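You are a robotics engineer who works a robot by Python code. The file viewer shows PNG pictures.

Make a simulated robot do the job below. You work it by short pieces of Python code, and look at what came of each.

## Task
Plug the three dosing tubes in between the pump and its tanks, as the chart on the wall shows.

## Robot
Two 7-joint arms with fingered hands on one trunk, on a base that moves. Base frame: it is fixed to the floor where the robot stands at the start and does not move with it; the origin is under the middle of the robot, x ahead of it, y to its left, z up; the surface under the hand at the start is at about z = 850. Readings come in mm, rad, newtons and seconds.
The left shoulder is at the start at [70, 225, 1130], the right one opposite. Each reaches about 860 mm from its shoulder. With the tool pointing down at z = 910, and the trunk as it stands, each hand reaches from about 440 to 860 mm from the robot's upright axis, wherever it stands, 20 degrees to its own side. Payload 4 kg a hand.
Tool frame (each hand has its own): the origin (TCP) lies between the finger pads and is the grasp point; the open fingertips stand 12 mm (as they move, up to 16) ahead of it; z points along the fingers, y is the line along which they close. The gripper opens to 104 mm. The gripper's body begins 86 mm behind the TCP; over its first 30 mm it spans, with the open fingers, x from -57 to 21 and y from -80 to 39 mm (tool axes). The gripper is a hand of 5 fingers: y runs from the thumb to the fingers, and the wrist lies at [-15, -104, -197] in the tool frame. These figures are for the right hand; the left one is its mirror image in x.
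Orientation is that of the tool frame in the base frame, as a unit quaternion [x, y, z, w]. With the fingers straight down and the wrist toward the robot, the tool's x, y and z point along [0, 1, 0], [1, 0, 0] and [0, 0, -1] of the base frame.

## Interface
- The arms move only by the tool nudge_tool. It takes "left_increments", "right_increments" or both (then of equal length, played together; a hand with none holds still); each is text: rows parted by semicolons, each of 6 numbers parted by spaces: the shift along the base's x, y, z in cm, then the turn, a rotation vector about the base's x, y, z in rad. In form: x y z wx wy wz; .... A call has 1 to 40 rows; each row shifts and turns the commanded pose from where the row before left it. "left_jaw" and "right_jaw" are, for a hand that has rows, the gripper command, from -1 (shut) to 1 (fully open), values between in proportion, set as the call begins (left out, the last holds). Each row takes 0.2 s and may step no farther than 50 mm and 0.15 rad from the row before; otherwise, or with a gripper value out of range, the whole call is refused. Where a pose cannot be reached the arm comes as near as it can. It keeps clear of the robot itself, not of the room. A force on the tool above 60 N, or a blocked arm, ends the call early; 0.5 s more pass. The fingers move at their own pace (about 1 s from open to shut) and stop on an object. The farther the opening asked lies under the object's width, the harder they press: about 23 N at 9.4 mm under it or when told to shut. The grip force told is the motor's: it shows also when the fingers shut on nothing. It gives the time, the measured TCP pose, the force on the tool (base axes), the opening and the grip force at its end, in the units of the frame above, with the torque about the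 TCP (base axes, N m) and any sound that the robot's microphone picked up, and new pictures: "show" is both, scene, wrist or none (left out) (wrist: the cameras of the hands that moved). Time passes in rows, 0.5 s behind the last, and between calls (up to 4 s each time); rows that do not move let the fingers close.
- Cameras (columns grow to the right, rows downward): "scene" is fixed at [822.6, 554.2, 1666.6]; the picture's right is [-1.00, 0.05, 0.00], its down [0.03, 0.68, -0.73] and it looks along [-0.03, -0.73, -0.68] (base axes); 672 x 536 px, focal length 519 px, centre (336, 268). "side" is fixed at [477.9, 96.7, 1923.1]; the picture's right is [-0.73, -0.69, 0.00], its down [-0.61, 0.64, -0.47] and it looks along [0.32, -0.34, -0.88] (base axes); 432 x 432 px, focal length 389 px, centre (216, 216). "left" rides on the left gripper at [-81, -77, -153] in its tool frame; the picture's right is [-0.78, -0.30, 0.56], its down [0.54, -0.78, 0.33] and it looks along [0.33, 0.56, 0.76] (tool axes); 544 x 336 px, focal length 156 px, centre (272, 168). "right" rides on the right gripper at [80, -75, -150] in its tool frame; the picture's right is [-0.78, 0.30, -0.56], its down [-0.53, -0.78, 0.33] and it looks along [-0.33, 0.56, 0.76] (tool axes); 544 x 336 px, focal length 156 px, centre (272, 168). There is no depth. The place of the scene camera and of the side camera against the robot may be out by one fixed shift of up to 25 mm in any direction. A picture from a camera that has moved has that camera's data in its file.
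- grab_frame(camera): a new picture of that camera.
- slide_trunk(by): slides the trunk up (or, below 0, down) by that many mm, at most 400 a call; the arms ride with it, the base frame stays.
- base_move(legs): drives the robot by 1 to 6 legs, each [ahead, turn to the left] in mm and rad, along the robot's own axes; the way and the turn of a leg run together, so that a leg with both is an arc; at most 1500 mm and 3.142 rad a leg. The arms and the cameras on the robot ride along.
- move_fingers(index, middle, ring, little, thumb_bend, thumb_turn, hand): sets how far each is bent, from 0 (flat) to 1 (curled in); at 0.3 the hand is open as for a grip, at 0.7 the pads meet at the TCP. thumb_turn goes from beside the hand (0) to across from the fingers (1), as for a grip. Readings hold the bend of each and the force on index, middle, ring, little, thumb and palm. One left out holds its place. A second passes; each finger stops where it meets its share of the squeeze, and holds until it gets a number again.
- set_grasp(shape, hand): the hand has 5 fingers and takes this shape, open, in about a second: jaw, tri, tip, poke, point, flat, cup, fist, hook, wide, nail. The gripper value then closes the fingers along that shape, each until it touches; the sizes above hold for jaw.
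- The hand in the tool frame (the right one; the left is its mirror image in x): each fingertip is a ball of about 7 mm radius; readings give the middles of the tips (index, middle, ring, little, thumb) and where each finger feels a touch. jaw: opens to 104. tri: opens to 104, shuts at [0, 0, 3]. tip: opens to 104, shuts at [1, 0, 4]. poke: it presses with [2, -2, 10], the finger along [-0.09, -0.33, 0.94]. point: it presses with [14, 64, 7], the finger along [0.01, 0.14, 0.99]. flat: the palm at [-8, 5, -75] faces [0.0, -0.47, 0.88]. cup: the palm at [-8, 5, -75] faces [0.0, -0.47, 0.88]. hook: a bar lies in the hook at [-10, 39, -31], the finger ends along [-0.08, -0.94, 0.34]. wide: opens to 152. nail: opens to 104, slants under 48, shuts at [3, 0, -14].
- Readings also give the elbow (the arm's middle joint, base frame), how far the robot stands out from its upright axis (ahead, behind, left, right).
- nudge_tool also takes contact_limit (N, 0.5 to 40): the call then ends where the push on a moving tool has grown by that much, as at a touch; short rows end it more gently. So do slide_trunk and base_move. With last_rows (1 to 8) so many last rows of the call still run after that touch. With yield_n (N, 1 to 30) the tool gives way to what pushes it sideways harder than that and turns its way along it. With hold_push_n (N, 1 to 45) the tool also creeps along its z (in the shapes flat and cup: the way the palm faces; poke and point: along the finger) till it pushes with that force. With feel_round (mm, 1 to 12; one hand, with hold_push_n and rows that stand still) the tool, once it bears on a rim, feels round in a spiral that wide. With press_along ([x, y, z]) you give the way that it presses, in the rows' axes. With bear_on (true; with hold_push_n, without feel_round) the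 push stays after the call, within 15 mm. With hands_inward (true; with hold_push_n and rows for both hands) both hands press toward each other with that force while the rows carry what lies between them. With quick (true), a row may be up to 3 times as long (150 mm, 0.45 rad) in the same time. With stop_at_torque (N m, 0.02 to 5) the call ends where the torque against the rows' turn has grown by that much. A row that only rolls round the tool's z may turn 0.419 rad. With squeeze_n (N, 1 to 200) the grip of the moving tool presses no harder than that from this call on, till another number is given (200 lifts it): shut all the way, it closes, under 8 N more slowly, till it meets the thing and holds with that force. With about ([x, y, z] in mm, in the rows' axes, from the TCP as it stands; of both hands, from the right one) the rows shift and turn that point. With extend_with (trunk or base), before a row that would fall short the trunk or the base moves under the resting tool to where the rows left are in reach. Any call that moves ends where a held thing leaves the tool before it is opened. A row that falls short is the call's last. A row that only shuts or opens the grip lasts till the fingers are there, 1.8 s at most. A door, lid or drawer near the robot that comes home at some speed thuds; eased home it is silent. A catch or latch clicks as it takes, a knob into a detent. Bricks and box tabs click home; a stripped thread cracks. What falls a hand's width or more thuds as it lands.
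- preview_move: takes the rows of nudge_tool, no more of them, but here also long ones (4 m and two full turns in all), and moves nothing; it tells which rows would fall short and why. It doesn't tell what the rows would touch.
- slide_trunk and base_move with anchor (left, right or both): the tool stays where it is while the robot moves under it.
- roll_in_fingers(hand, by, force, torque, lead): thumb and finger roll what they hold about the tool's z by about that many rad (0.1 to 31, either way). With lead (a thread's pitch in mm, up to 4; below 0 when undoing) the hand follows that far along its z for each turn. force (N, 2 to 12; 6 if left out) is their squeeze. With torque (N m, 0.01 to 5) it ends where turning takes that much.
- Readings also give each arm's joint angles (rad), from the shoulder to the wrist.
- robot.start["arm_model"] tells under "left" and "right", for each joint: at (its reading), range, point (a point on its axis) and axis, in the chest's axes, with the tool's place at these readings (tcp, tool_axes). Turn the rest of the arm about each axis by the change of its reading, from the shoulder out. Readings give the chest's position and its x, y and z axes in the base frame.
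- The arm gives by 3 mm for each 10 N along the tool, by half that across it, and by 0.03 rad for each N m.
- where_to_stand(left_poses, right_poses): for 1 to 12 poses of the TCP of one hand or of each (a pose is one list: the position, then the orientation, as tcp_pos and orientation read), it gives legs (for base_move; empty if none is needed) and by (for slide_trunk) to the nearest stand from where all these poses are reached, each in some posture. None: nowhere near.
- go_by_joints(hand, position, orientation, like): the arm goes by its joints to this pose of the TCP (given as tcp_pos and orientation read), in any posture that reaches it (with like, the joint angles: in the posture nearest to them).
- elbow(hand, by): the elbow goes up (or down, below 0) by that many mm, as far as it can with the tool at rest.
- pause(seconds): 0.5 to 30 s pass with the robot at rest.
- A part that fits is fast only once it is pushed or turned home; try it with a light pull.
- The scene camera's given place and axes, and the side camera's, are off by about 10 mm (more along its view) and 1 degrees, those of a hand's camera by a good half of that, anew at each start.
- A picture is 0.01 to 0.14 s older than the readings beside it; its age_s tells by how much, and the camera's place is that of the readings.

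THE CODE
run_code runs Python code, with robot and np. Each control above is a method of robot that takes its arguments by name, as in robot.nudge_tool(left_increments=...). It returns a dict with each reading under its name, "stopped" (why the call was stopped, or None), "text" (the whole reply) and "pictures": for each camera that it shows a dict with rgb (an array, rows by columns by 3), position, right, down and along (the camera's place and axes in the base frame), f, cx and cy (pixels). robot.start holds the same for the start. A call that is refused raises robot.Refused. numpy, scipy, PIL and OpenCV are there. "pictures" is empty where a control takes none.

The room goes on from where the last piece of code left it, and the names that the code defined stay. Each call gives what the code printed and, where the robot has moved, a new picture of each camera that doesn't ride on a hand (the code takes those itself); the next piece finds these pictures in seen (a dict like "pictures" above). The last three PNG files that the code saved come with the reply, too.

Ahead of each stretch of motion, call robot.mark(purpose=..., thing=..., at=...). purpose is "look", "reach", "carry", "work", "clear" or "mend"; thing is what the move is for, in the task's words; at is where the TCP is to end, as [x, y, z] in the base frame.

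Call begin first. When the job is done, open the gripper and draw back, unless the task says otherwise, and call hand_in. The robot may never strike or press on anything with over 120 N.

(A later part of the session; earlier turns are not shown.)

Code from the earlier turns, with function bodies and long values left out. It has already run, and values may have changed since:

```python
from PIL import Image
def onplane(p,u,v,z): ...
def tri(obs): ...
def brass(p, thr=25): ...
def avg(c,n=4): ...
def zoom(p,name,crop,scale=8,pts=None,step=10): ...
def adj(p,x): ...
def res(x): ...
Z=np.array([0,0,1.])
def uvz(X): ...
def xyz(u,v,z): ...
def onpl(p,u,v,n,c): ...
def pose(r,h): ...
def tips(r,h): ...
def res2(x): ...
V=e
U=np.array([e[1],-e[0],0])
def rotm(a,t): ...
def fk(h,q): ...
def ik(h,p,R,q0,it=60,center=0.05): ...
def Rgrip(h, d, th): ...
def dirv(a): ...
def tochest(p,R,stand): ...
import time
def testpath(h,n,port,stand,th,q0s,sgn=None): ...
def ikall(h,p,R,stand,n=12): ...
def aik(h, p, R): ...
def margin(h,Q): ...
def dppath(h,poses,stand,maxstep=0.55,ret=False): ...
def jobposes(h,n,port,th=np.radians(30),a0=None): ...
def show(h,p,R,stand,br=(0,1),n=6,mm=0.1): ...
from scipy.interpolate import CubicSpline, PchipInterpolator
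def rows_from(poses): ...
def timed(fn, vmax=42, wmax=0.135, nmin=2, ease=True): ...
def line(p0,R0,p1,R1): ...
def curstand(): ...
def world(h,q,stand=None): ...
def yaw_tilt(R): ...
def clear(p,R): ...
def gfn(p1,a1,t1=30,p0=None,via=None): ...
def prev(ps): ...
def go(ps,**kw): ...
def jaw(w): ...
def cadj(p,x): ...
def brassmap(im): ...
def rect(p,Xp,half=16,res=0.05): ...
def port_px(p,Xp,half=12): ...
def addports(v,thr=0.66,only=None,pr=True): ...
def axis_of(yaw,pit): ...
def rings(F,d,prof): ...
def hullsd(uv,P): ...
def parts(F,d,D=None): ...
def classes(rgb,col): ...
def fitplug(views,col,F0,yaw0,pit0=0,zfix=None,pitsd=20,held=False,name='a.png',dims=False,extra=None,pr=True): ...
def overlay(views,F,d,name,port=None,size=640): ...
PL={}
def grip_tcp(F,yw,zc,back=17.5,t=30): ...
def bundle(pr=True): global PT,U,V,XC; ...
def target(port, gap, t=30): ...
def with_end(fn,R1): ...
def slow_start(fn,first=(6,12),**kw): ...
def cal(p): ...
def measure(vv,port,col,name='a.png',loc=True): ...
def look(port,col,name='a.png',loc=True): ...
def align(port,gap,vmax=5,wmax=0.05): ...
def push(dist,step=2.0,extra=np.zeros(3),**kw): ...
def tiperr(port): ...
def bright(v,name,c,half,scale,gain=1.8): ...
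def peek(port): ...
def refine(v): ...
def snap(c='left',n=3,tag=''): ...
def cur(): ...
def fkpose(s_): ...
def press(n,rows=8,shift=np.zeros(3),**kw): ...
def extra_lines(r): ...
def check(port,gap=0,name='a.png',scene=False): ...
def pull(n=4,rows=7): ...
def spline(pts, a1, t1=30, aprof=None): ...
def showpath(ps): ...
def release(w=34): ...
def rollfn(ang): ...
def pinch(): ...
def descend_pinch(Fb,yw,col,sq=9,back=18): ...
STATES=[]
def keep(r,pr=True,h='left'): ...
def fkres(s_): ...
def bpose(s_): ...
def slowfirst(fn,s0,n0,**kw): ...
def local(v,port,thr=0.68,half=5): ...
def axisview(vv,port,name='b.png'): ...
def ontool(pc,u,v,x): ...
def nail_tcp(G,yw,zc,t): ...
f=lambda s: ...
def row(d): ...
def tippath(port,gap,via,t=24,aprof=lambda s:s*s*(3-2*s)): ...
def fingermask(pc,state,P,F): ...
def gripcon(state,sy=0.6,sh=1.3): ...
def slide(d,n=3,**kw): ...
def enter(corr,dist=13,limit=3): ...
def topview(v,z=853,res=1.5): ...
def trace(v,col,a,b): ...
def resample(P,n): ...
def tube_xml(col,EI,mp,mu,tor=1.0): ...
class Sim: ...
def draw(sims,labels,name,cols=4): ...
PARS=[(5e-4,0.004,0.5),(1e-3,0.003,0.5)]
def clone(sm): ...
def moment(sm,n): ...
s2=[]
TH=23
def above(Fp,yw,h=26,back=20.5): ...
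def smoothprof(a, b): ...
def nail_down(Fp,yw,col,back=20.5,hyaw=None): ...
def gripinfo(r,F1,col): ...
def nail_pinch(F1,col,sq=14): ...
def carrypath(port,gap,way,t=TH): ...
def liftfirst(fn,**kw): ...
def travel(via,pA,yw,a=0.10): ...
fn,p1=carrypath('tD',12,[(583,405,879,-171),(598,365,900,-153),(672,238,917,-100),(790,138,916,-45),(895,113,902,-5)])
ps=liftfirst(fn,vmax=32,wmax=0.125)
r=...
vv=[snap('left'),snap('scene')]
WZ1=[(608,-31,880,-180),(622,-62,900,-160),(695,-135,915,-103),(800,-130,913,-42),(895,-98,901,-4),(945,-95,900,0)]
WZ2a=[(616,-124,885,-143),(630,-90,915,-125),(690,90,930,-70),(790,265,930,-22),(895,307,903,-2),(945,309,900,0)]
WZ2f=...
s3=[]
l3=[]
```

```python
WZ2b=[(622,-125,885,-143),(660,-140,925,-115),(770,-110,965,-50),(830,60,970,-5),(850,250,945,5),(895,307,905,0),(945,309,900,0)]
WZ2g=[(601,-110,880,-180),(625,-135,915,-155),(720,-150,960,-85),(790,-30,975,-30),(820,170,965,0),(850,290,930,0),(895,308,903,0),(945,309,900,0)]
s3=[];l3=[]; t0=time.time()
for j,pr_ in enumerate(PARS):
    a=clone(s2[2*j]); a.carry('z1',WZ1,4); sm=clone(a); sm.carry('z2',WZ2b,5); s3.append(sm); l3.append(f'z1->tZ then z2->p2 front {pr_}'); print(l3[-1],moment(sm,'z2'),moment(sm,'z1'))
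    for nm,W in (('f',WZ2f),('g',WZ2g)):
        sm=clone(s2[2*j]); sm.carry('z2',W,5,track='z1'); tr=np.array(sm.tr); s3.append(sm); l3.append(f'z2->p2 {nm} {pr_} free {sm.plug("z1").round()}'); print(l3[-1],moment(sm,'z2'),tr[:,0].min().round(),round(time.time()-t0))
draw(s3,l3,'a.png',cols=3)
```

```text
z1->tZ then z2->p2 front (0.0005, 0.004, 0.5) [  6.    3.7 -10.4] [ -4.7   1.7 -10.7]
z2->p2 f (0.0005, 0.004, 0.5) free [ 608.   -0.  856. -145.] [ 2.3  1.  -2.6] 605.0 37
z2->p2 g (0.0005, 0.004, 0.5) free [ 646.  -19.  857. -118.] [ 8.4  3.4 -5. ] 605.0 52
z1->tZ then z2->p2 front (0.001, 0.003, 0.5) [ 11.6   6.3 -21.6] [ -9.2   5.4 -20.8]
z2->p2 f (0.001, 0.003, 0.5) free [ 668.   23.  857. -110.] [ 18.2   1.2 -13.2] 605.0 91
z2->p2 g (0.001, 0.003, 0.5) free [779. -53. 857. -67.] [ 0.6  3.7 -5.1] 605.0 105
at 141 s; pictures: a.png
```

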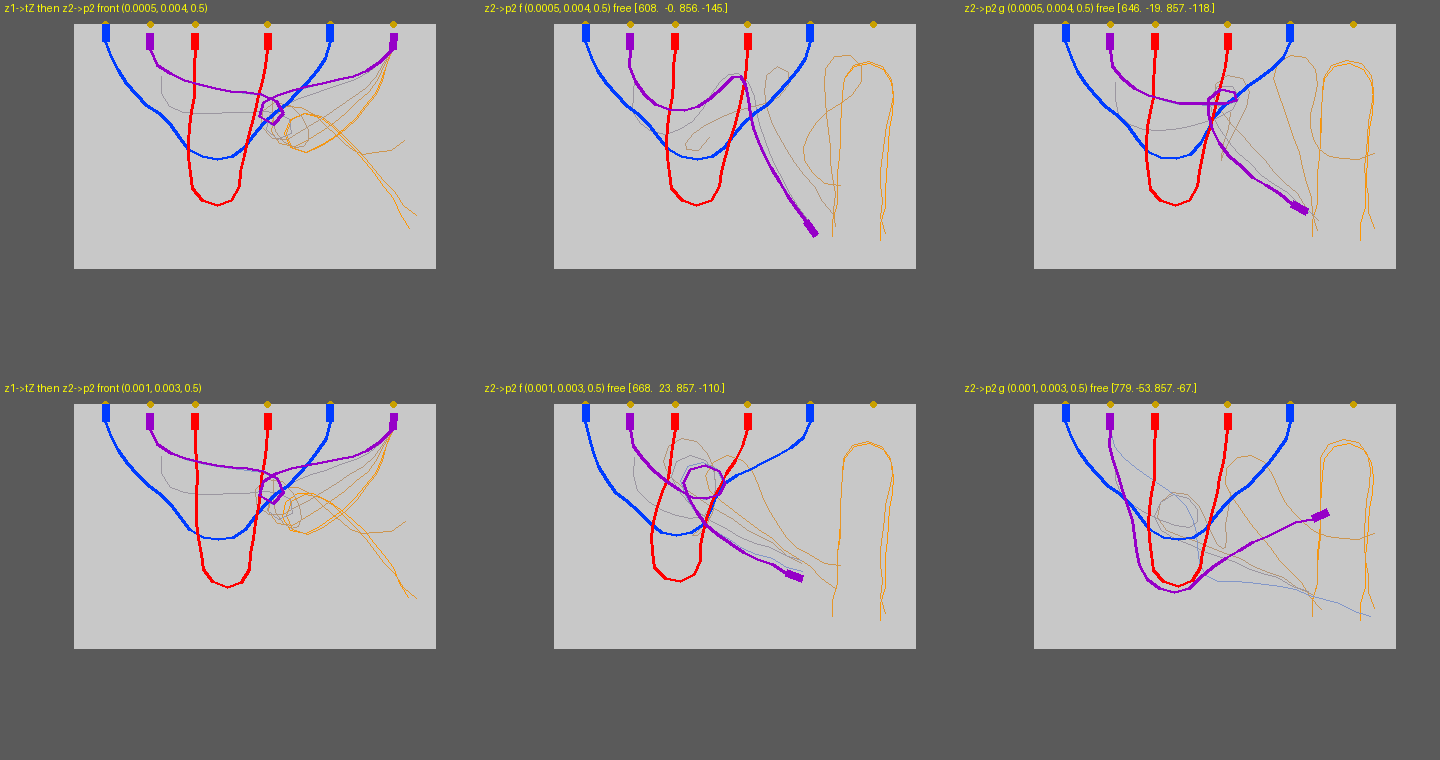

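```python
CW1=[(607,-29,880,-188),(616,0,902,-205),(685,70,925,-265),(795,-15,925,-325),(895,-90,902,-357),(945,-95,900,-360)]
CW2=[(596,-108,880,-195),(605,-70,902,-212),(650,90,925,-265),(780,265,928,-322),(895,307,903,-357),(945,309,900,-360)]
CC2=[(601,-110,880,-182),(612,-140,900,-163),(690,-190,915,-103),(800,-150,913,-40),(895,-99,901,-3),(945,-95,900,0)]
CW1p=[(612,-42,882,-145),(600,0,905,-185),(630,150,925,-255),(770,290,930,-322),(895,308,903,-357),(945,309,900,-360)]
CW1q=[(607,-29,880,-188),(616,10,902,-205),(665,150,925,-262),(780,285,930,-322),(895,308,903,-357),(945,309,900,-360)]
s3=[];l3=[]; t0=time.time()
for j,pr_ in enumerate(PARS):
    for nm,(n1,W1,n2,W2) in {'CW z1->tZ, CW z2->p2':('z1',CW1,'z2',CW2),'CCW z2->tZ, CW z1->p2':('z2',CC2,'z1',CW1p)}.items():
        a=clone(s2[2*j]); a.carry(n1,W1,4,track=n2); tr=np.array(a.tr); s3.append(a); l3.append(f'{nm} free {a.plug(n2).round()}'); print(l3[-1],moment(a,n1),tr[:,0].min().round())
        sm=clone(a); sm.carry(n2,W2,4); s3.append(sm); l3.append(f'{pr_}'); print('   ',moment(sm,n2),moment(sm,n1),round(time.time()-t0))
draw(s3,l3,'a.png')
HF=np.array([-22.5,-1,-6.])
def wayposes(start,way,n=30):
    W=np.array([start]+list(way),float); tt=np.r_[0,np.cumsum(np.sqrt(np.linalg.norm(np.diff(W*[1,1,1,2],axis=0),axis=1)))]; cs=CubicSpline(tt/tt[-1],W,bc_type='natural'); out=[]
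    for q in cs(np.linspace(0,1,n)):
        Rs=Rgrip('left',dirv(q[3]),np.radians(TH)); out.append((xyz(*q[:3])-Rs@HF,Rs))
    return out
for nm,st_,W in [('CW1',(607,-29,858,-186),CW1),('CW2',(596,-108,858,-195),CW2),('CC2',(600,-109,858,-186),CC2),('CW1p',(613,-43,858,-139),CW1p)]:
    W=W[:-1]+[(960,)+tuple(W[-1][1:])]; m,qs=dppath('left',wayposes(st_,W),curstand(),ret=True); print(nm,m)
    if qs is not None: print(qs[::4])
```

```text
CW z1->tZ, CW z2->p2 free [601. -97. 857. 164.] [ 1.7 -0.7 -5.3] 598.0
    [-0.2  1.7 -6.1] [ 0.1 -2.7 -5.4] 18
CCW z2->tZ, CW z1->p2 free [ 612.  -43.  857. -139.] [0.8 2.9 5.2] 605.0
    [ 0.4 -1.3  4.1] [1.4 1.9 0.8] 40
CW z1->tZ, CW z2->p2 free [800. -50. 484.  73.] [-3.6 -4.7 10.1] 517.0
    [-13.   10.8  -6.3] [  1.3  -3.2 -10.7] 52
CCW z2->tZ, CW z1->p2 free [ 612.  -48.  857. -128.] [ 1.1  4.  11.8] 605.0
    [3.3 2.2 9.8] [ 5.  -1.8  2. ] 65
CW1 0.2890038599300231
[[ 0.93  1.07 -1.74  1.64 -0.96  0.6   2.12]
 [ 0.93  1.1  -1.64  1.69 -1.05  0.77  2.14]
 [ 1.08  1.03 -1.72  1.57 -1.03  1.18  1.78]
 [ 1.3   0.86 -1.94  1.47 -1.16  1.51  1.32]
 [ 1.41  0.62 -2.1   1.4  -1.35  1.64  0.91]
 [ 1.44  0.41 -2.2   1.25 -1.57  1.62  0.5 ]
 [ 1.29  0.36 -2.    1.04 -1.96  1.62  0.09]
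 [ 1.13  0.28 -1.6   0.68 -2.36  1.59 -0.28]]
CW2 0.33979859982436234
[[ 0.97  0.83 -1.71  1.53 -1.07  0.7   2.23]
 [ 1.05  0.87 -1.72  1.59 -1.06  0.82  2.2 ]
 [ 1.19  0.86 -1.84  1.55 -1.01  1.16  1.81]
 [ 1.29  0.93 -1.97  1.62 -1.19  1.45  1.4 ]
 [ 1.37  1.09 -2.08  1.73 -1.54  1.61  0.94]
 [ 1.39  1.25 -2.16  1.74 -1.99  1.57  0.41]
 [ 1.08  1.35 -1.85  1.61 -2.37  1.34 -0.07]
 [ 1.06  1.26 -1.79  1.33 -2.38  1.16 -0.31]]
CC2 0.27982548729636675
[[ 0.74  0.88 -1.41  1.59  1.83 -0.71 -0.7 ]
 [ 0.75  0.96 -1.39  1.74  1.68 -0.62 -0.39]
 [ 0.54  0.94 -1.16  1.89  0.9  -0.58  0.6 ]
 [ 0.1   0.54 -0.57  1.97  0.15 -1.07  1.16]
 [ 0.13  0.24 -0.49  1.85 -0.34 -1.43  1.6 ]
 [ 0.26 -0.   -0.3   1.56 -0.66 -1.64  1.9 ]
 [ 0.52 -0.12 -0.05  1.14 -0.83 -1.69  2.18]
 [ 0.79 -0.1   0.13  0.68 -0.9  -1.56  2.33]]
CW1p 0.34001930255305435
[[-0.3   0.    0.36  1.95 -2.36  1.33  2.61]
 [-0.22  0.2   0.28  1.94 -2.18  1.52  2.54]
 [ 0.11  0.99 -0.51  1.76 -1.46  1.3   2.19]
 [ 0.67  1.15 -1.22  1.71 -1.33  1.53  1.6 ]
 [ 1.31  1.21 -2.03  1.77 -1.51  1.59  1.02]
 [ 1.38  1.32 -2.15  1.79 -1.99  1.57  0.44]
 [ 1.06  1.36 -1.83  1.62 -2.37  1.35 -0.06]
 [ 1.06  1.26 -1.8   1.34 -2.38  1.16 -0.31]]
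at 141 s; pictures: a.png
```

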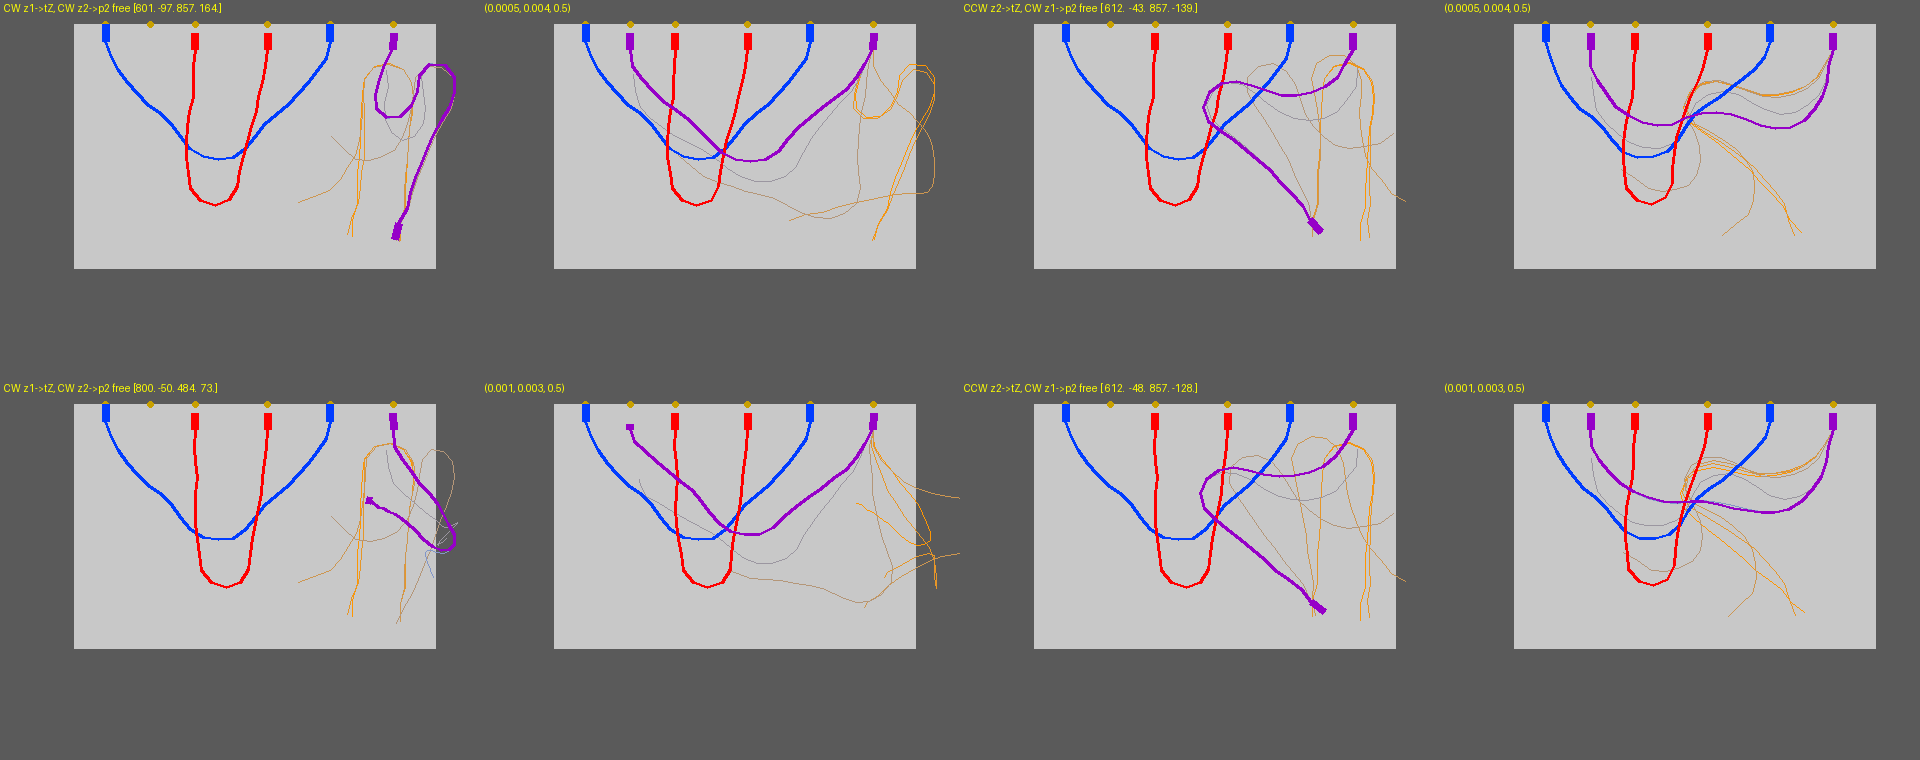

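```python
import inspect
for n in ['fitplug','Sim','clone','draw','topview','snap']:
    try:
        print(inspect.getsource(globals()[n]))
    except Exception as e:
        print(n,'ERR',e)
v=snap('scene'); Image.fromarray(v['rgb']).resize((1344,1072),Image.BICUBIC).save('a.png')
v=snap('side'); Image.fromarray(v['rgb']).resize((1080,1080),Image.BICUBIC).save('b.png')
```

```text
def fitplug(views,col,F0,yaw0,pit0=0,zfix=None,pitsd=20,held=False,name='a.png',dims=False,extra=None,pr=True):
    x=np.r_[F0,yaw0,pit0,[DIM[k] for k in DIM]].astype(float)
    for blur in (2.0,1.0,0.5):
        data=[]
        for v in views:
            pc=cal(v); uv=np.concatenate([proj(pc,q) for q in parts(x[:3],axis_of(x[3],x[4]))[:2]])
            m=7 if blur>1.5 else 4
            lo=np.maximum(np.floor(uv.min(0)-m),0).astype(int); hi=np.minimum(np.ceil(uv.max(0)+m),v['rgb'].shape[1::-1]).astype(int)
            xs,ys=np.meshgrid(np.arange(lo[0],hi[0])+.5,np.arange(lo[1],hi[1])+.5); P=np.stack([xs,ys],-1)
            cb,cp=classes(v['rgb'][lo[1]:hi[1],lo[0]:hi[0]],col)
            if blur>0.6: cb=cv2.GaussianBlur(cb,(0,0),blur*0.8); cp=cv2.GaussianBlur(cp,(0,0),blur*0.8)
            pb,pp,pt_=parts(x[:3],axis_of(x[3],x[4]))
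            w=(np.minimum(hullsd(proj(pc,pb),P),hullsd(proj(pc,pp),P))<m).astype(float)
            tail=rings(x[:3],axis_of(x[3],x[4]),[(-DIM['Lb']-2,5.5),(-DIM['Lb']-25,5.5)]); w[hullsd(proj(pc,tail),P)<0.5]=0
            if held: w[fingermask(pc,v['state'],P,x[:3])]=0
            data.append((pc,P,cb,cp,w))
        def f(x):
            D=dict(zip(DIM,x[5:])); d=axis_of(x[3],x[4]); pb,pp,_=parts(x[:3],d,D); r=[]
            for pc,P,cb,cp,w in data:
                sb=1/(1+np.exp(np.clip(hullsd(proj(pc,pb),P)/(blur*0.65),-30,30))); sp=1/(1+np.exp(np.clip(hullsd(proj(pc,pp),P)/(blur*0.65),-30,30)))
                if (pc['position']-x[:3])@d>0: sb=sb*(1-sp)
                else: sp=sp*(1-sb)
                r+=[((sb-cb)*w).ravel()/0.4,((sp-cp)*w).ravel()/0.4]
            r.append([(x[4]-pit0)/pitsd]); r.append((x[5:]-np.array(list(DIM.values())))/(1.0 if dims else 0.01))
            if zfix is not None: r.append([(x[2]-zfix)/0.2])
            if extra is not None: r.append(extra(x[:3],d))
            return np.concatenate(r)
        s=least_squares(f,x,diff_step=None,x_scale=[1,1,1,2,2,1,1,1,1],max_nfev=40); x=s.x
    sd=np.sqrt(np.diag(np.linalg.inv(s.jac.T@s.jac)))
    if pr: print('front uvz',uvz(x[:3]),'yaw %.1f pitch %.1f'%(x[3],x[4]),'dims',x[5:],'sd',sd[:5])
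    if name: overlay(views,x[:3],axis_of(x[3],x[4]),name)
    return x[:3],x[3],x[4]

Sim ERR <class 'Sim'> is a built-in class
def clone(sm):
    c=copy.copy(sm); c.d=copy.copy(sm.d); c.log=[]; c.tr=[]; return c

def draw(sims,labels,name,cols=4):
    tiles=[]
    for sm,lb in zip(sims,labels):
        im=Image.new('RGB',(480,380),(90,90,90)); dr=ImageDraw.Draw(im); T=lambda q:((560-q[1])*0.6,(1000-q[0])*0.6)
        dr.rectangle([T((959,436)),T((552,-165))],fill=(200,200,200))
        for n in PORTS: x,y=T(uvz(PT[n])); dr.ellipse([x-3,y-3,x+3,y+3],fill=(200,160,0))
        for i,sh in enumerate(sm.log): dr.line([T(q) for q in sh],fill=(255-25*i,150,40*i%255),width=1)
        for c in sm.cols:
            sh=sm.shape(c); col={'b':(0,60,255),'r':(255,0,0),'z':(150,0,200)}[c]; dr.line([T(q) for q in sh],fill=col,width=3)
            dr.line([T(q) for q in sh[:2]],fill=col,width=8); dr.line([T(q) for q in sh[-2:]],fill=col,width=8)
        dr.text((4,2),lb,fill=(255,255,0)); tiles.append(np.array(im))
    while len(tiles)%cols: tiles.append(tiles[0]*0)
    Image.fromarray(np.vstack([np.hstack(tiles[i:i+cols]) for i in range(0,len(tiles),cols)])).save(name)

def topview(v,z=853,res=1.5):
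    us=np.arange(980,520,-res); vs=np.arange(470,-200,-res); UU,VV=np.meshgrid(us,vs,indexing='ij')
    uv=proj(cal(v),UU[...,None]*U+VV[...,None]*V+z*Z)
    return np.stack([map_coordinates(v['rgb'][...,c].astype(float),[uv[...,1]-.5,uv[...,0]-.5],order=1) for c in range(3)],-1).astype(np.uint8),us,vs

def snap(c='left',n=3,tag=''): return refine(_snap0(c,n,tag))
at 141 s; pictures: a.png, b.png
```

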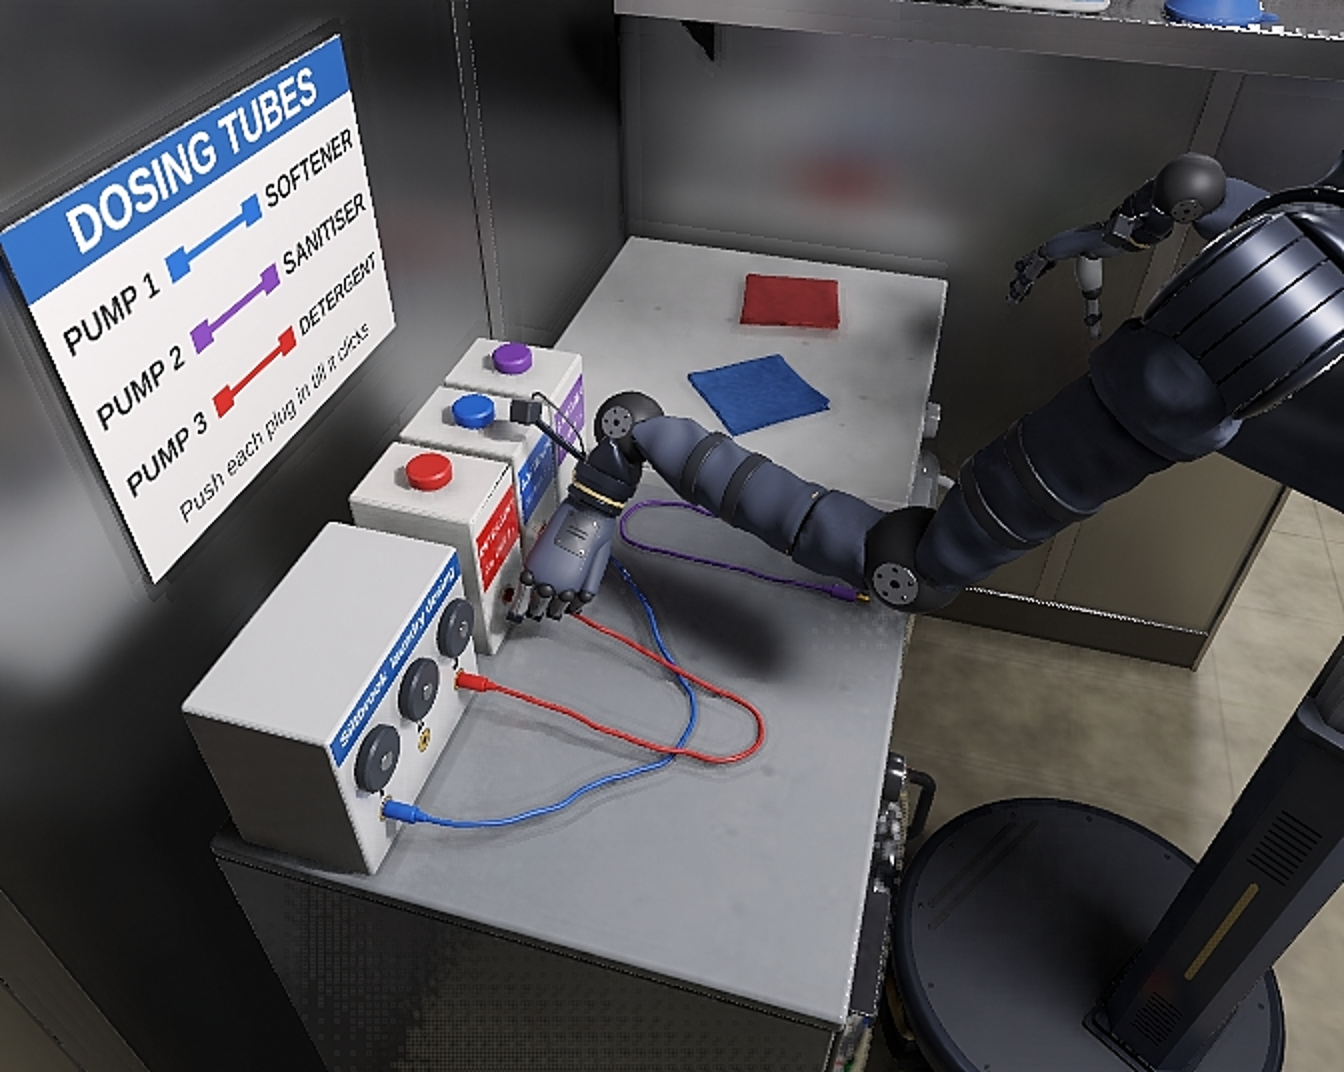

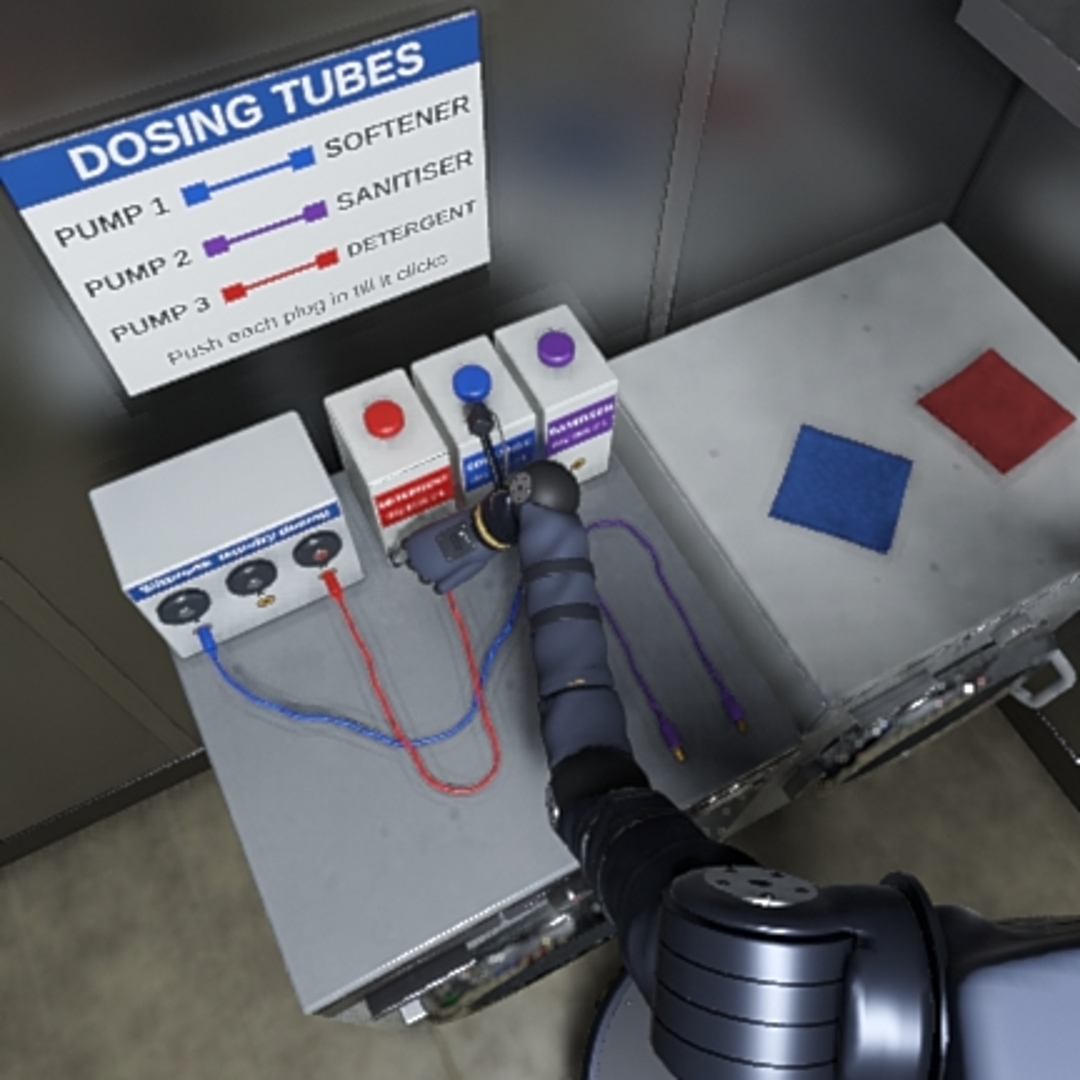

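```python
Fp,yw=PL['z2'][0].copy(),float(PL['z2'][1]); print(uvz(Fp),yw)
pA=above(Fp,yw); print(uvz(pA))
ps=travel([xyz(800,50,950),xyz(650,-80,922)],pA,yw); showpath(ps); print(len(ps),prev(ps))
print(dppath('left',ps,curstand()))
```

```text
[ 600.39 -109.26  856.93] -185.75630303415986
[ 617.08 -110.64  869.78]
[941. 115. 886.] [ 2. 23.] | [936. 116. 899.] [ 2. 23.] | [920. 114. 917.] [-1. 23.] | [907. 109. 925.] [-9. 23.] | [896. 104. 930.] [-17.  23.] | [883.  99. 934.] [-25.  23.] | [870.  92. 938.] [-33.  23.] | [856.  85. 942.] [-40.  23.] | [841.  76. 945.] [-48.  23.] | [825.  67. 947.] [-56.  23.] | [810.  57. 949.] [-64.  23.] | [794.  46. 950.] [-71.  23.] | [778.  34. 951.] [-79.  23.] | [762.  22. 951.] [-87.  23.] | [747.   9. 951.] [-95.  23.] | [732.  -3. 949.] [-102.   23.] | [718. -16. 947.] [-110.   23.] | [704. -28. 945.] [-118.   23.] | [691. -40. 942.] [-126.   23.] | [679. -52. 938.] [-133.   23.] | [668. -62. 933.] [-141.   23.] | [659. -72. 928.] [-149.   23.] | [650. -80. 922.] [-157.   23.] | [643. -87. 915.] [-164.   23.] | [636. -93. 908.] [-172.   23.] | [630. -99. 898.] [-180.   23.] | [ 622. -106.  882.] [174.  23.] | [ 617. -111.  870.] [174.  23.] | 
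28 True
0.328675435182945
at 141 s; pictures: scene, side
```

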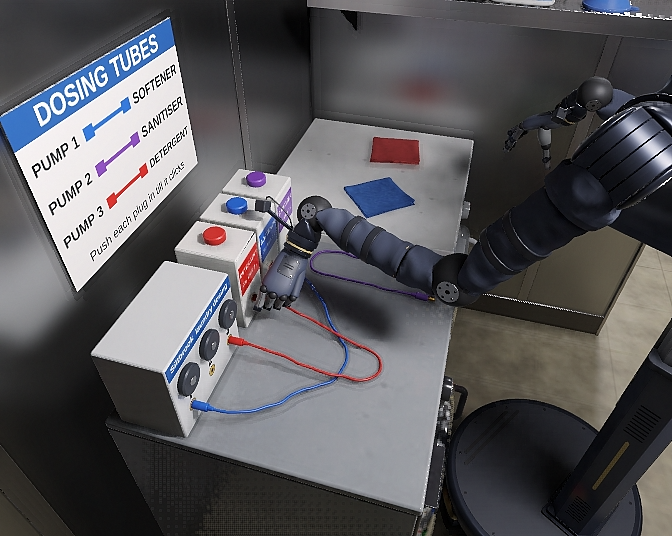

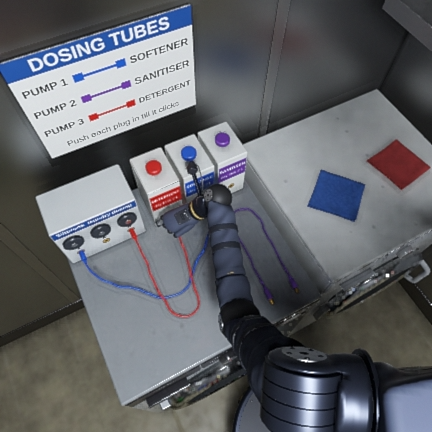

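```python
robot.mark(purpose='clear',thing='red tube plug in the detergent tank',at=list(map(float,cur()[0]-U*17+Z*28)))
release(27)
robot.mark(purpose='reach',thing='purple tube, first plug',at=list(map(float,pA)))
ps=travel([xyz(800,50,950),xyz(650,-80,922)],pA,yw); r=go(ps)
vl=snap('left'); Fp,yw,_=fitplug([vl],'z',Fp,yw,zfix=857.3,pitsd=0.3,held=True,name='a.png')
Image.fromarray(vl['rgb']).resize((1360,840),Image.BICUBIC).save('b.png')
```

```text
t 143.3 stop None | uvz [940.5 113.6 886.4] F(uvz) [ 0.3 -0.1 -0.4] w 27.6 g 0.1 q [ 0.45  0.22  0.16  1.19 -0.61 -1.58  2.04] elb [ 561.  108. 1054.]
t 149.1 stop None | uvz [ 613.6 -110.8  870. ] F(uvz) [ 0.   0.2 -0.2] w 27.6 g 0.1 q [ 0.27  0.7  -0.63  1.68  1.42 -1.15 -0.6 ] elb [ 565.  255. 1082.]
front uvz [ 600.57 -109.29  857.18] yaw -186.0 pitch -0.0 dims [ 7.5  28.2   3.45 15.8 ] sd [0.18 0.15 0.2  0.06 0.29]
at 149 s; pictures: scene, side, a.png, b.png
```

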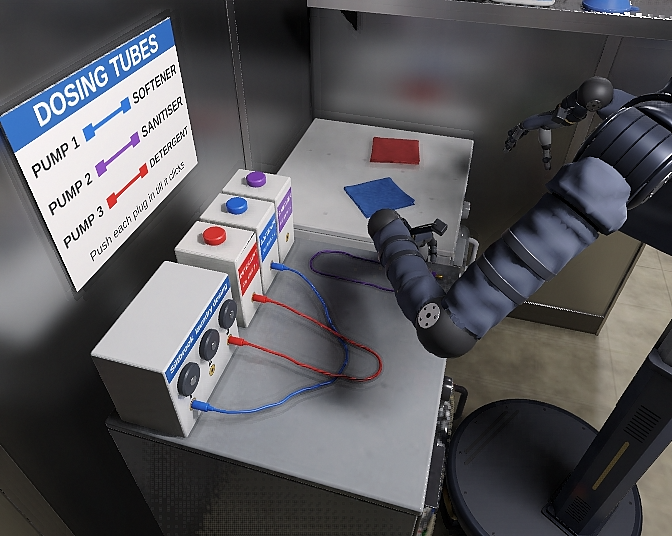

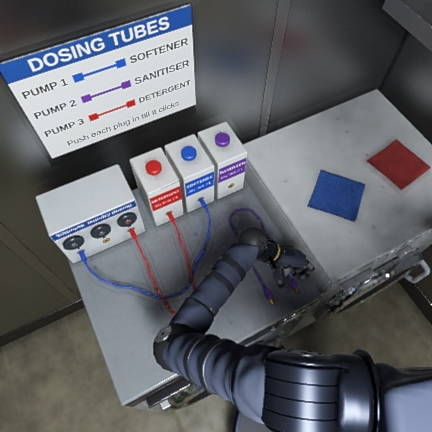

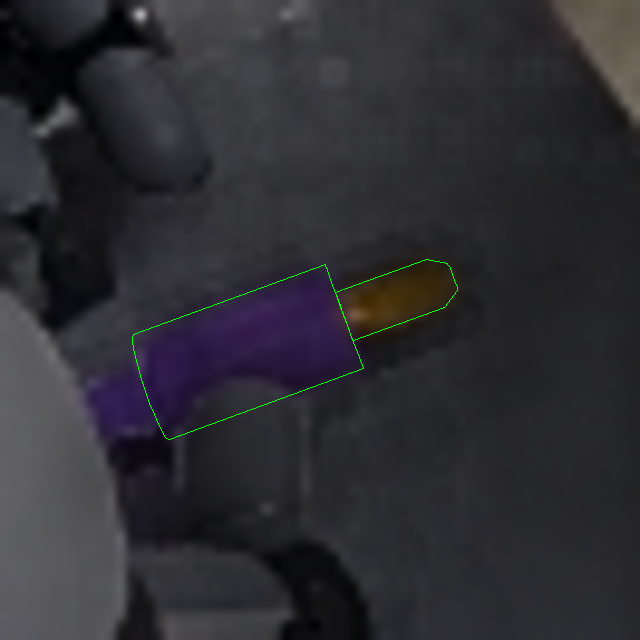

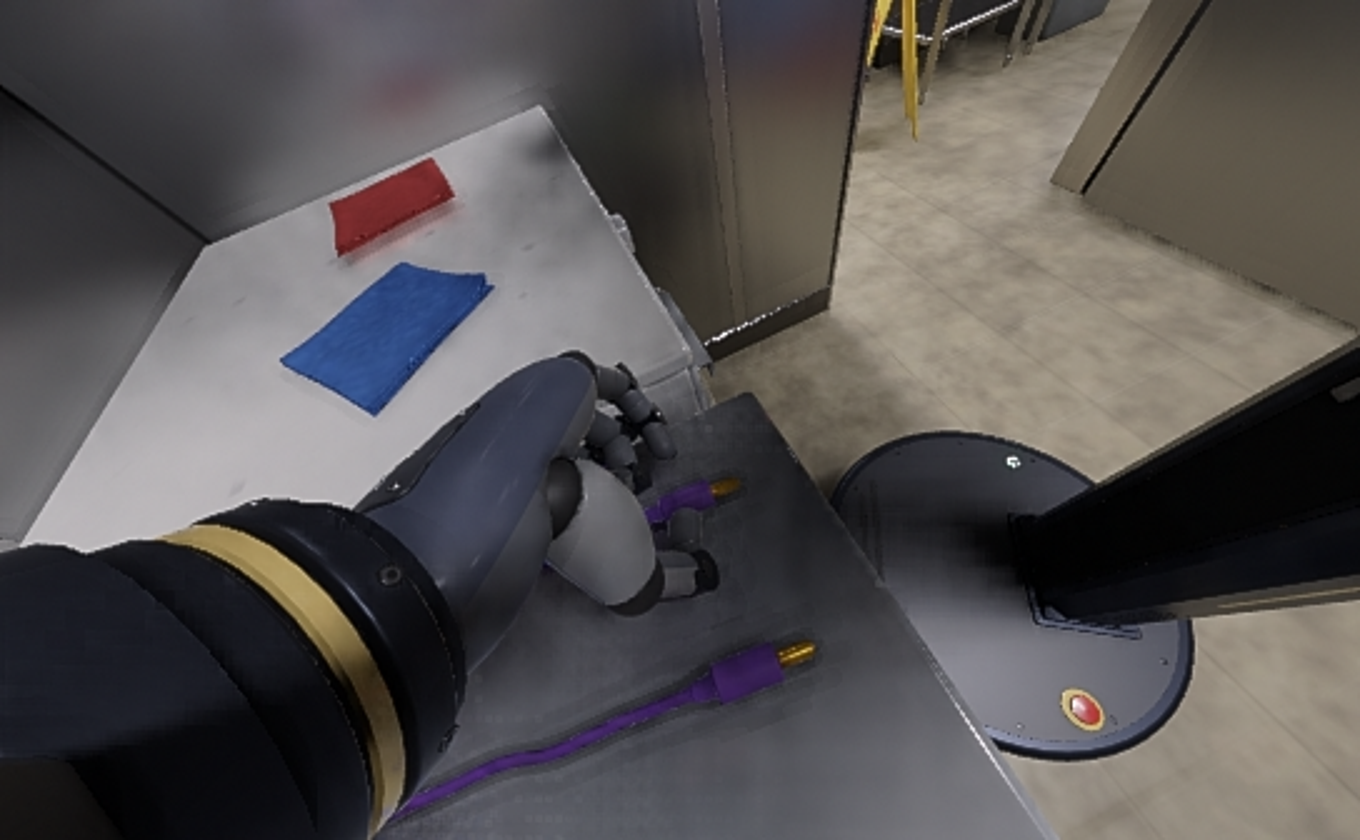

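```python
robot.mark(purpose='reach',thing='purple tube, first plug',at=list(map(float,nail_tcp(Fp-dirv(yw)*20,yw,857,TH))))
F1,ok=nail_down(Fp,yw,'z',back=20); print(ok)
if ok: r=nail_pinch(F1,'z')
```

```text
t 151.2 stop stopped in row 7 (left hand): the force on the tool changed by as much as was asked; the commanded pose now lies on the row's line, as far along as the tool got | uvz [ 617.6 -109.4  843.1] F(uvz) [-0.7 -0.5 -0.1] w 27.7 g 0.1 q [ 0.26  0.67 -0.65  1.59  1.41 -1.13 -0.67] elb [ 564.  249. 1078.]
   tips [[619.4, -130.6, 857.4], [623.5, -88.2, 858.4]] [0.0, 0.0, 0.0, 0.0, 0.6, 0.0] [None, None, None, None, [2.1, -24.0, -8.5]]
front uvz [ 600.66 -108.5   857.09] yaw -184.3 pitch 0.0 dims [ 7.5  28.2   3.45 15.8 ] sd [0.12 0.13 0.2  0.41 0.3 ]
   grip behind front 20.8, side 0.7, tips z 857.9
True
t 153.3 stop None | uvz [ 617.8 -109.3  842.9] F(uvz) [ 0.1 -0.4  0.3] w 9.9 g 6.3 q [ 0.26  0.67 -0.65  1.59  1.41 -1.13 -0.68] elb [ 564.  249. 1078.]
    [[-2.7, 11.3, -13.3], [-2.3, -14.2, -15.7]] [6.0, 0.0, 0.1, 0.1, 5.8, 0.0] [[-2.6, 6.7, -13.5], None, None, None, [-3.1, -7.6, -15.0]]
   >> []
   contact [ 620.7  -109.29  857.5 ]
front uvz [ 600.48 -106.65  857.3 ] yaw -186.7 pitch 0.0 dims [ 7.5  28.2   3.45 15.8 ] sd [0.12 0.13 0.2  0.48 0.3 ]
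{'F': array([-21.9 ,  -0.93,  -6.94]), 'd': array([-0.92, -0.01,  0.39])}
at 153 s; pictures: scene, side, a.png, b.png
```

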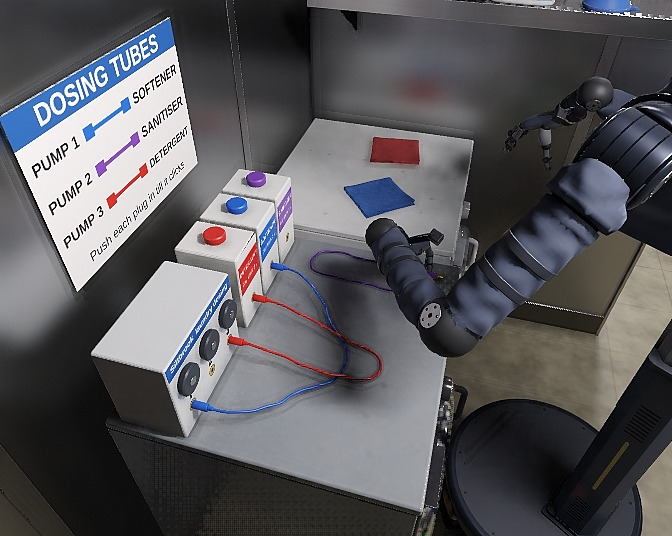

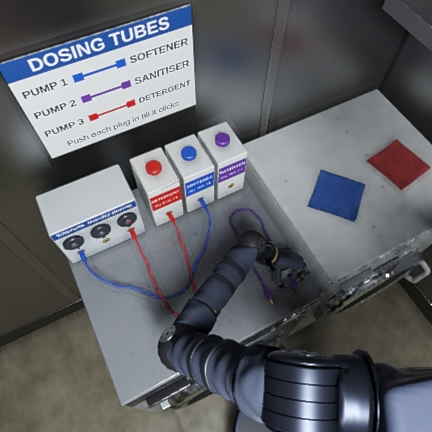

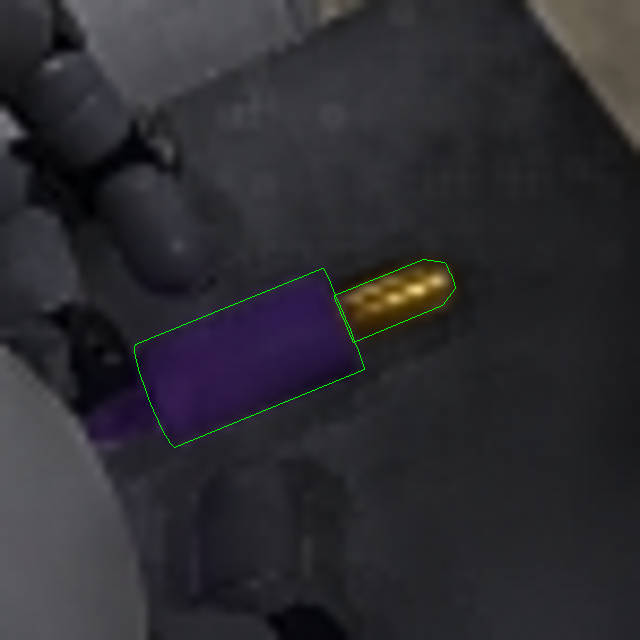

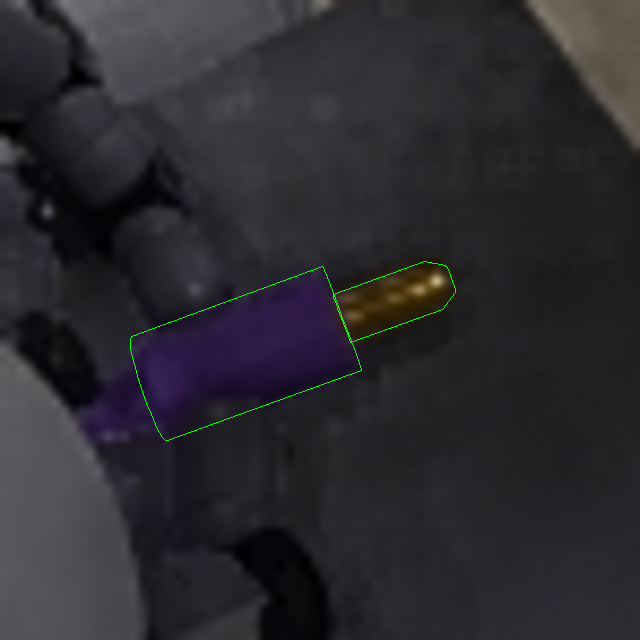

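```python
print(CC2)
fn,p1=carrypath('tZ',12,[(601,-108,880,-184),(612,-140,900,-163),(690,-190,915,-103),(800,-150,913,-40),(895,-99,901,-3)])
ps=liftfirst(fn,vmax=32,wmax=0.125); showpath(ps); print(len(ps),prev(ps),dppath('left',ps,curstand()))
print([(round(s['time'],1) if 'time' in s else None,round(s['left_grip force'],1) if 'left_grip force' in s else None) for s in STATES[-22:]]); print(list(STATES[-1].keys()))
```

```text
[(601, -110, 880, -182), (612, -140, 900, -163), (690, -190, 915, -103), (800, -150, 913, -40), (895, -99, 901, -3), (945, -95, 900, 0)]
[ 618. -109.  843.] [174.  23.] | [ 618. -109.  846.] [174.  23.] | [ 618. -109.  852.] [174.  23.] | [ 618. -109.  860.] [175.  23.] | [ 619. -111.  868.] [178.  23.] | [ 620. -118.  876.] [-177.   23.] | [ 624. -127.  881.] [-170.   23.] | [ 629. -135.  885.] [-163.   23.] | [ 634. -142.  888.] [-156.   23.] | [ 641. -149.  890.] [-149.   23.] | [ 648. -155.  893.] [-142.   23.] | [ 656. -160.  894.] [-135.   23.] | [ 664. -164.  896.] [-128.   23.] | [ 672. -168.  897.] [-121.   23.] | [ 680. -171.  899.] [-114.   23.] | [ 689. -173.  900.] [-107.   23.] | [ 698. -173.  900.] [-100.   23.] | [ 707. -173.  901.] [-93.  23.] | [ 716. -171.  901.] [-86.  23.] | [ 725. -168.  902.] [-79.  23.] | [ 735. -165.  902.] [-72.  23.] | [ 745. -160.  901.] [-65.  23.] | [ 756. -155.  901.] [-58.  23.] | [ 767. -149.  900.] [-51.  23.] | [ 779. -143.  899.] [-44.  23.] | [ 792. -136.  898.] [-37.  23.] | [ 805. -128.  896.] [-30.  23.] | [ 820. -121.  894.] [-23.  23.] | [ 836. -113.  891.] [-16.  23.] | [ 854. -105.  889.] [-9. 23.] | [880. -97. 886.] [-2. 23.] | [903. -95. 885.] [ 0. 23.] | [914. -95. 885.] [ 1. 23.] | 
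33 True 0.28125690349666754
[(91.7, None), (97.6, None), (99.6, None), (100.4, None), (101.1, None), (108.0, None), (108.9, None), (111.5, None), (113.8, None), (115.3, None), (117.7, None), (123.1, None), (125.2, None), (127.4, None), (133.9, None), (137.0, None), (139.3, None), (140.9, None), (143.3, None), (149.1, None), (151.2, None), (153.3, None)]
['stopped', 'text', 'time', 'left_tcp_pos', 'left_orientation', 'left_contact_force', 'left_mean force', 'left_ft_torque', 'left_grip_width', 'left_grasp_force', 'left_shape', 'left_bend', 'left_finger forces', 'left_fingertips', 'left_touch', 'left_joint angles', 'left_elbow', 'right_tcp_pos', 'right_orientation', 'right_contact_force', 'right_mean force', 'right_ft_torque', 'right_grip_width', 'right_grasp_force', 'right_shape', 'right_bend', 'right_finger forces', 'right_fingertips', 'right_joint angles', 'right_elbow', "left joints allow a turn about the tool's z of", 'trunk travel left (down, up)', 'robot x, y, heading', 'stands out', 'chest position', 'chest axes', 'pictures']
at 153 s; pictures: scene, side
```

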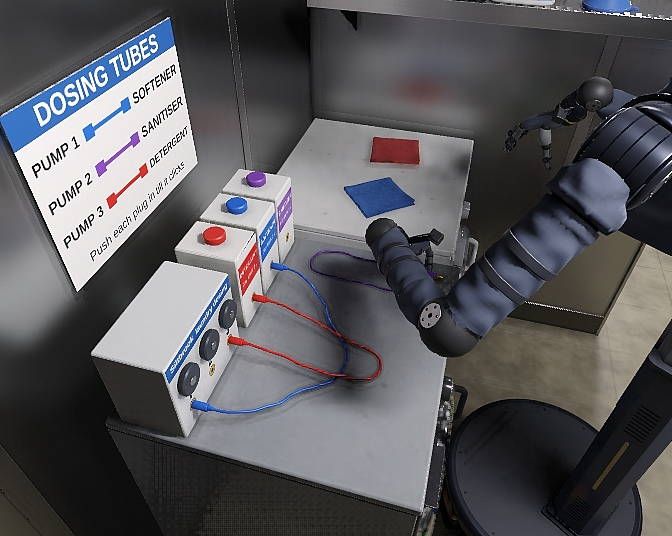

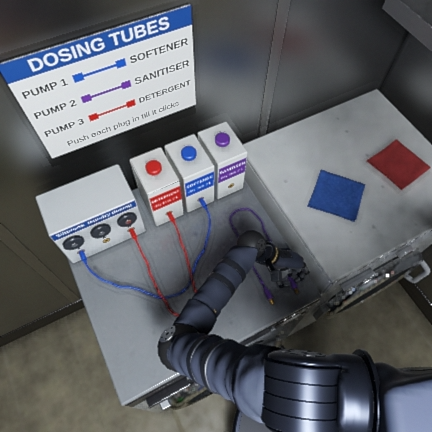

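```python
print([(round(s['time'],1),round(s['left_grasp_force'],1)) for s in STATES[-24:]])
vs=snap('scene'); vd=snap('side')
def ray_(pc,px):
    d=pc['along']+pc['right']*(px[0]-pc['cx'])/pc['f']+pc['down']*(px[1]-pc['cy'])/pc['f']; return pc['position'],d/np.linalg.norm(d)
def tri_(rs):
    A=sum(np.eye(3)-np.outer(d,d) for o,d in rs); b=sum((np.eye(3)-np.outer(d,d))@o for o,d in rs); X=np.linalg.solve(A,b); return X,[round(float(np.linalg.norm(np.cross(X-o,d))),1) for o,d in rs]
for a,b,c in [((688,377),(803,424),(281,360)),((778,354),(912,460),(403,263)),((829,407),(887,553),(494,287)),((735,434),(769,515),(376,413))]:
    X,e=tri_([ray_(cal(vs),np.array(a)/2),ray_(cal(vd),np.array(b)/2.5),ray_(cal(vl),np.array(c)/2.5)]); print(uvz(X),e)
```

```text
[(87.7, 21.8), (89.3, 21.8), (91.7, 0.1), (97.6, 0.1), (99.6, 0.0), (100.4, 0.1), (101.1, 6.7), (108.0, 7.0), (108.9, 6.4), (111.5, 11.0), (113.8, 22.4), (115.3, 22.2), (117.7, 0.0), (123.1, 0.0), (125.2, 0.0), (127.4, 6.4), (133.9, 6.2), (137.0, 10.1), (139.3, 22.0), (140.9, 22.3), (143.3, 0.1), (149.1, 0.1), (151.2, 0.1), (153.3, 6.3)]
[ 900.79 -403.47  857.69] [2.2, 1.1, 2.6]
[ 790.42 -500.54  853.4 ] [1.0, 2.4, 2.5]
[ 697.15 -389.51  851.45] [1.4, 1.1, 1.4]
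[ 806.79 -288.94  853.97] [1.3, 2.0, 1.6]
at 153 s; pictures: none, as the robot has not moved
```

```python
robot.mark(purpose='carry',thing='purple tube plug to the sanitiser tank',at=list(map(float,p1)))
r=go(ps); extra_lines(r); print(r['left_fingertips'][0],r['left_fingertips'][4],r['left_finger forces'],r['left_touch'])
F,d,vv=look('tZ','z'); axisview(vv,'tZ')
```

```text
t 160.2 stop None | uvz [914.2 -95.1 884.7] F(uvz) [0.2 1.  0.3] w 9.8 g 6.1 q [ 0.76  0.02 -0.23  0.74 -0.55 -1.68  2.42] elb [ 590.   -3. 1108.]
   >> []
[-2.7, 11.3, -13.3] [-2.4, -12.9, -15.8] [6.3, 0.0, 0.0, 0.1, 6.1, 0.1] [[-3.2, 6.6, -13.7], None, None, None, [-1.7, -8.0, -14.9]]
port match [(0.7, [-0.3, 0.1, 0.0]), (0.74, [-0.1, 0.1, -0.2])]
front uvz [931.08 -96.27 898.15] yaw -2.7 pitch 1.9 dims [ 7.5  28.2   3.45 15.8 ] sd [0.12 0.14 0.28 0.49 0.94]
tip - port (uvz) [-12.45  -1.12  -1.2 ] in tool [-21.06  -2.05  -6.28] [-0.93 -0.06  0.35] was [-21.9   -0.93  -6.94] [-0.92 -0.01  0.39]
at 160 s; pictures: scene, side, a.png, b.png
```

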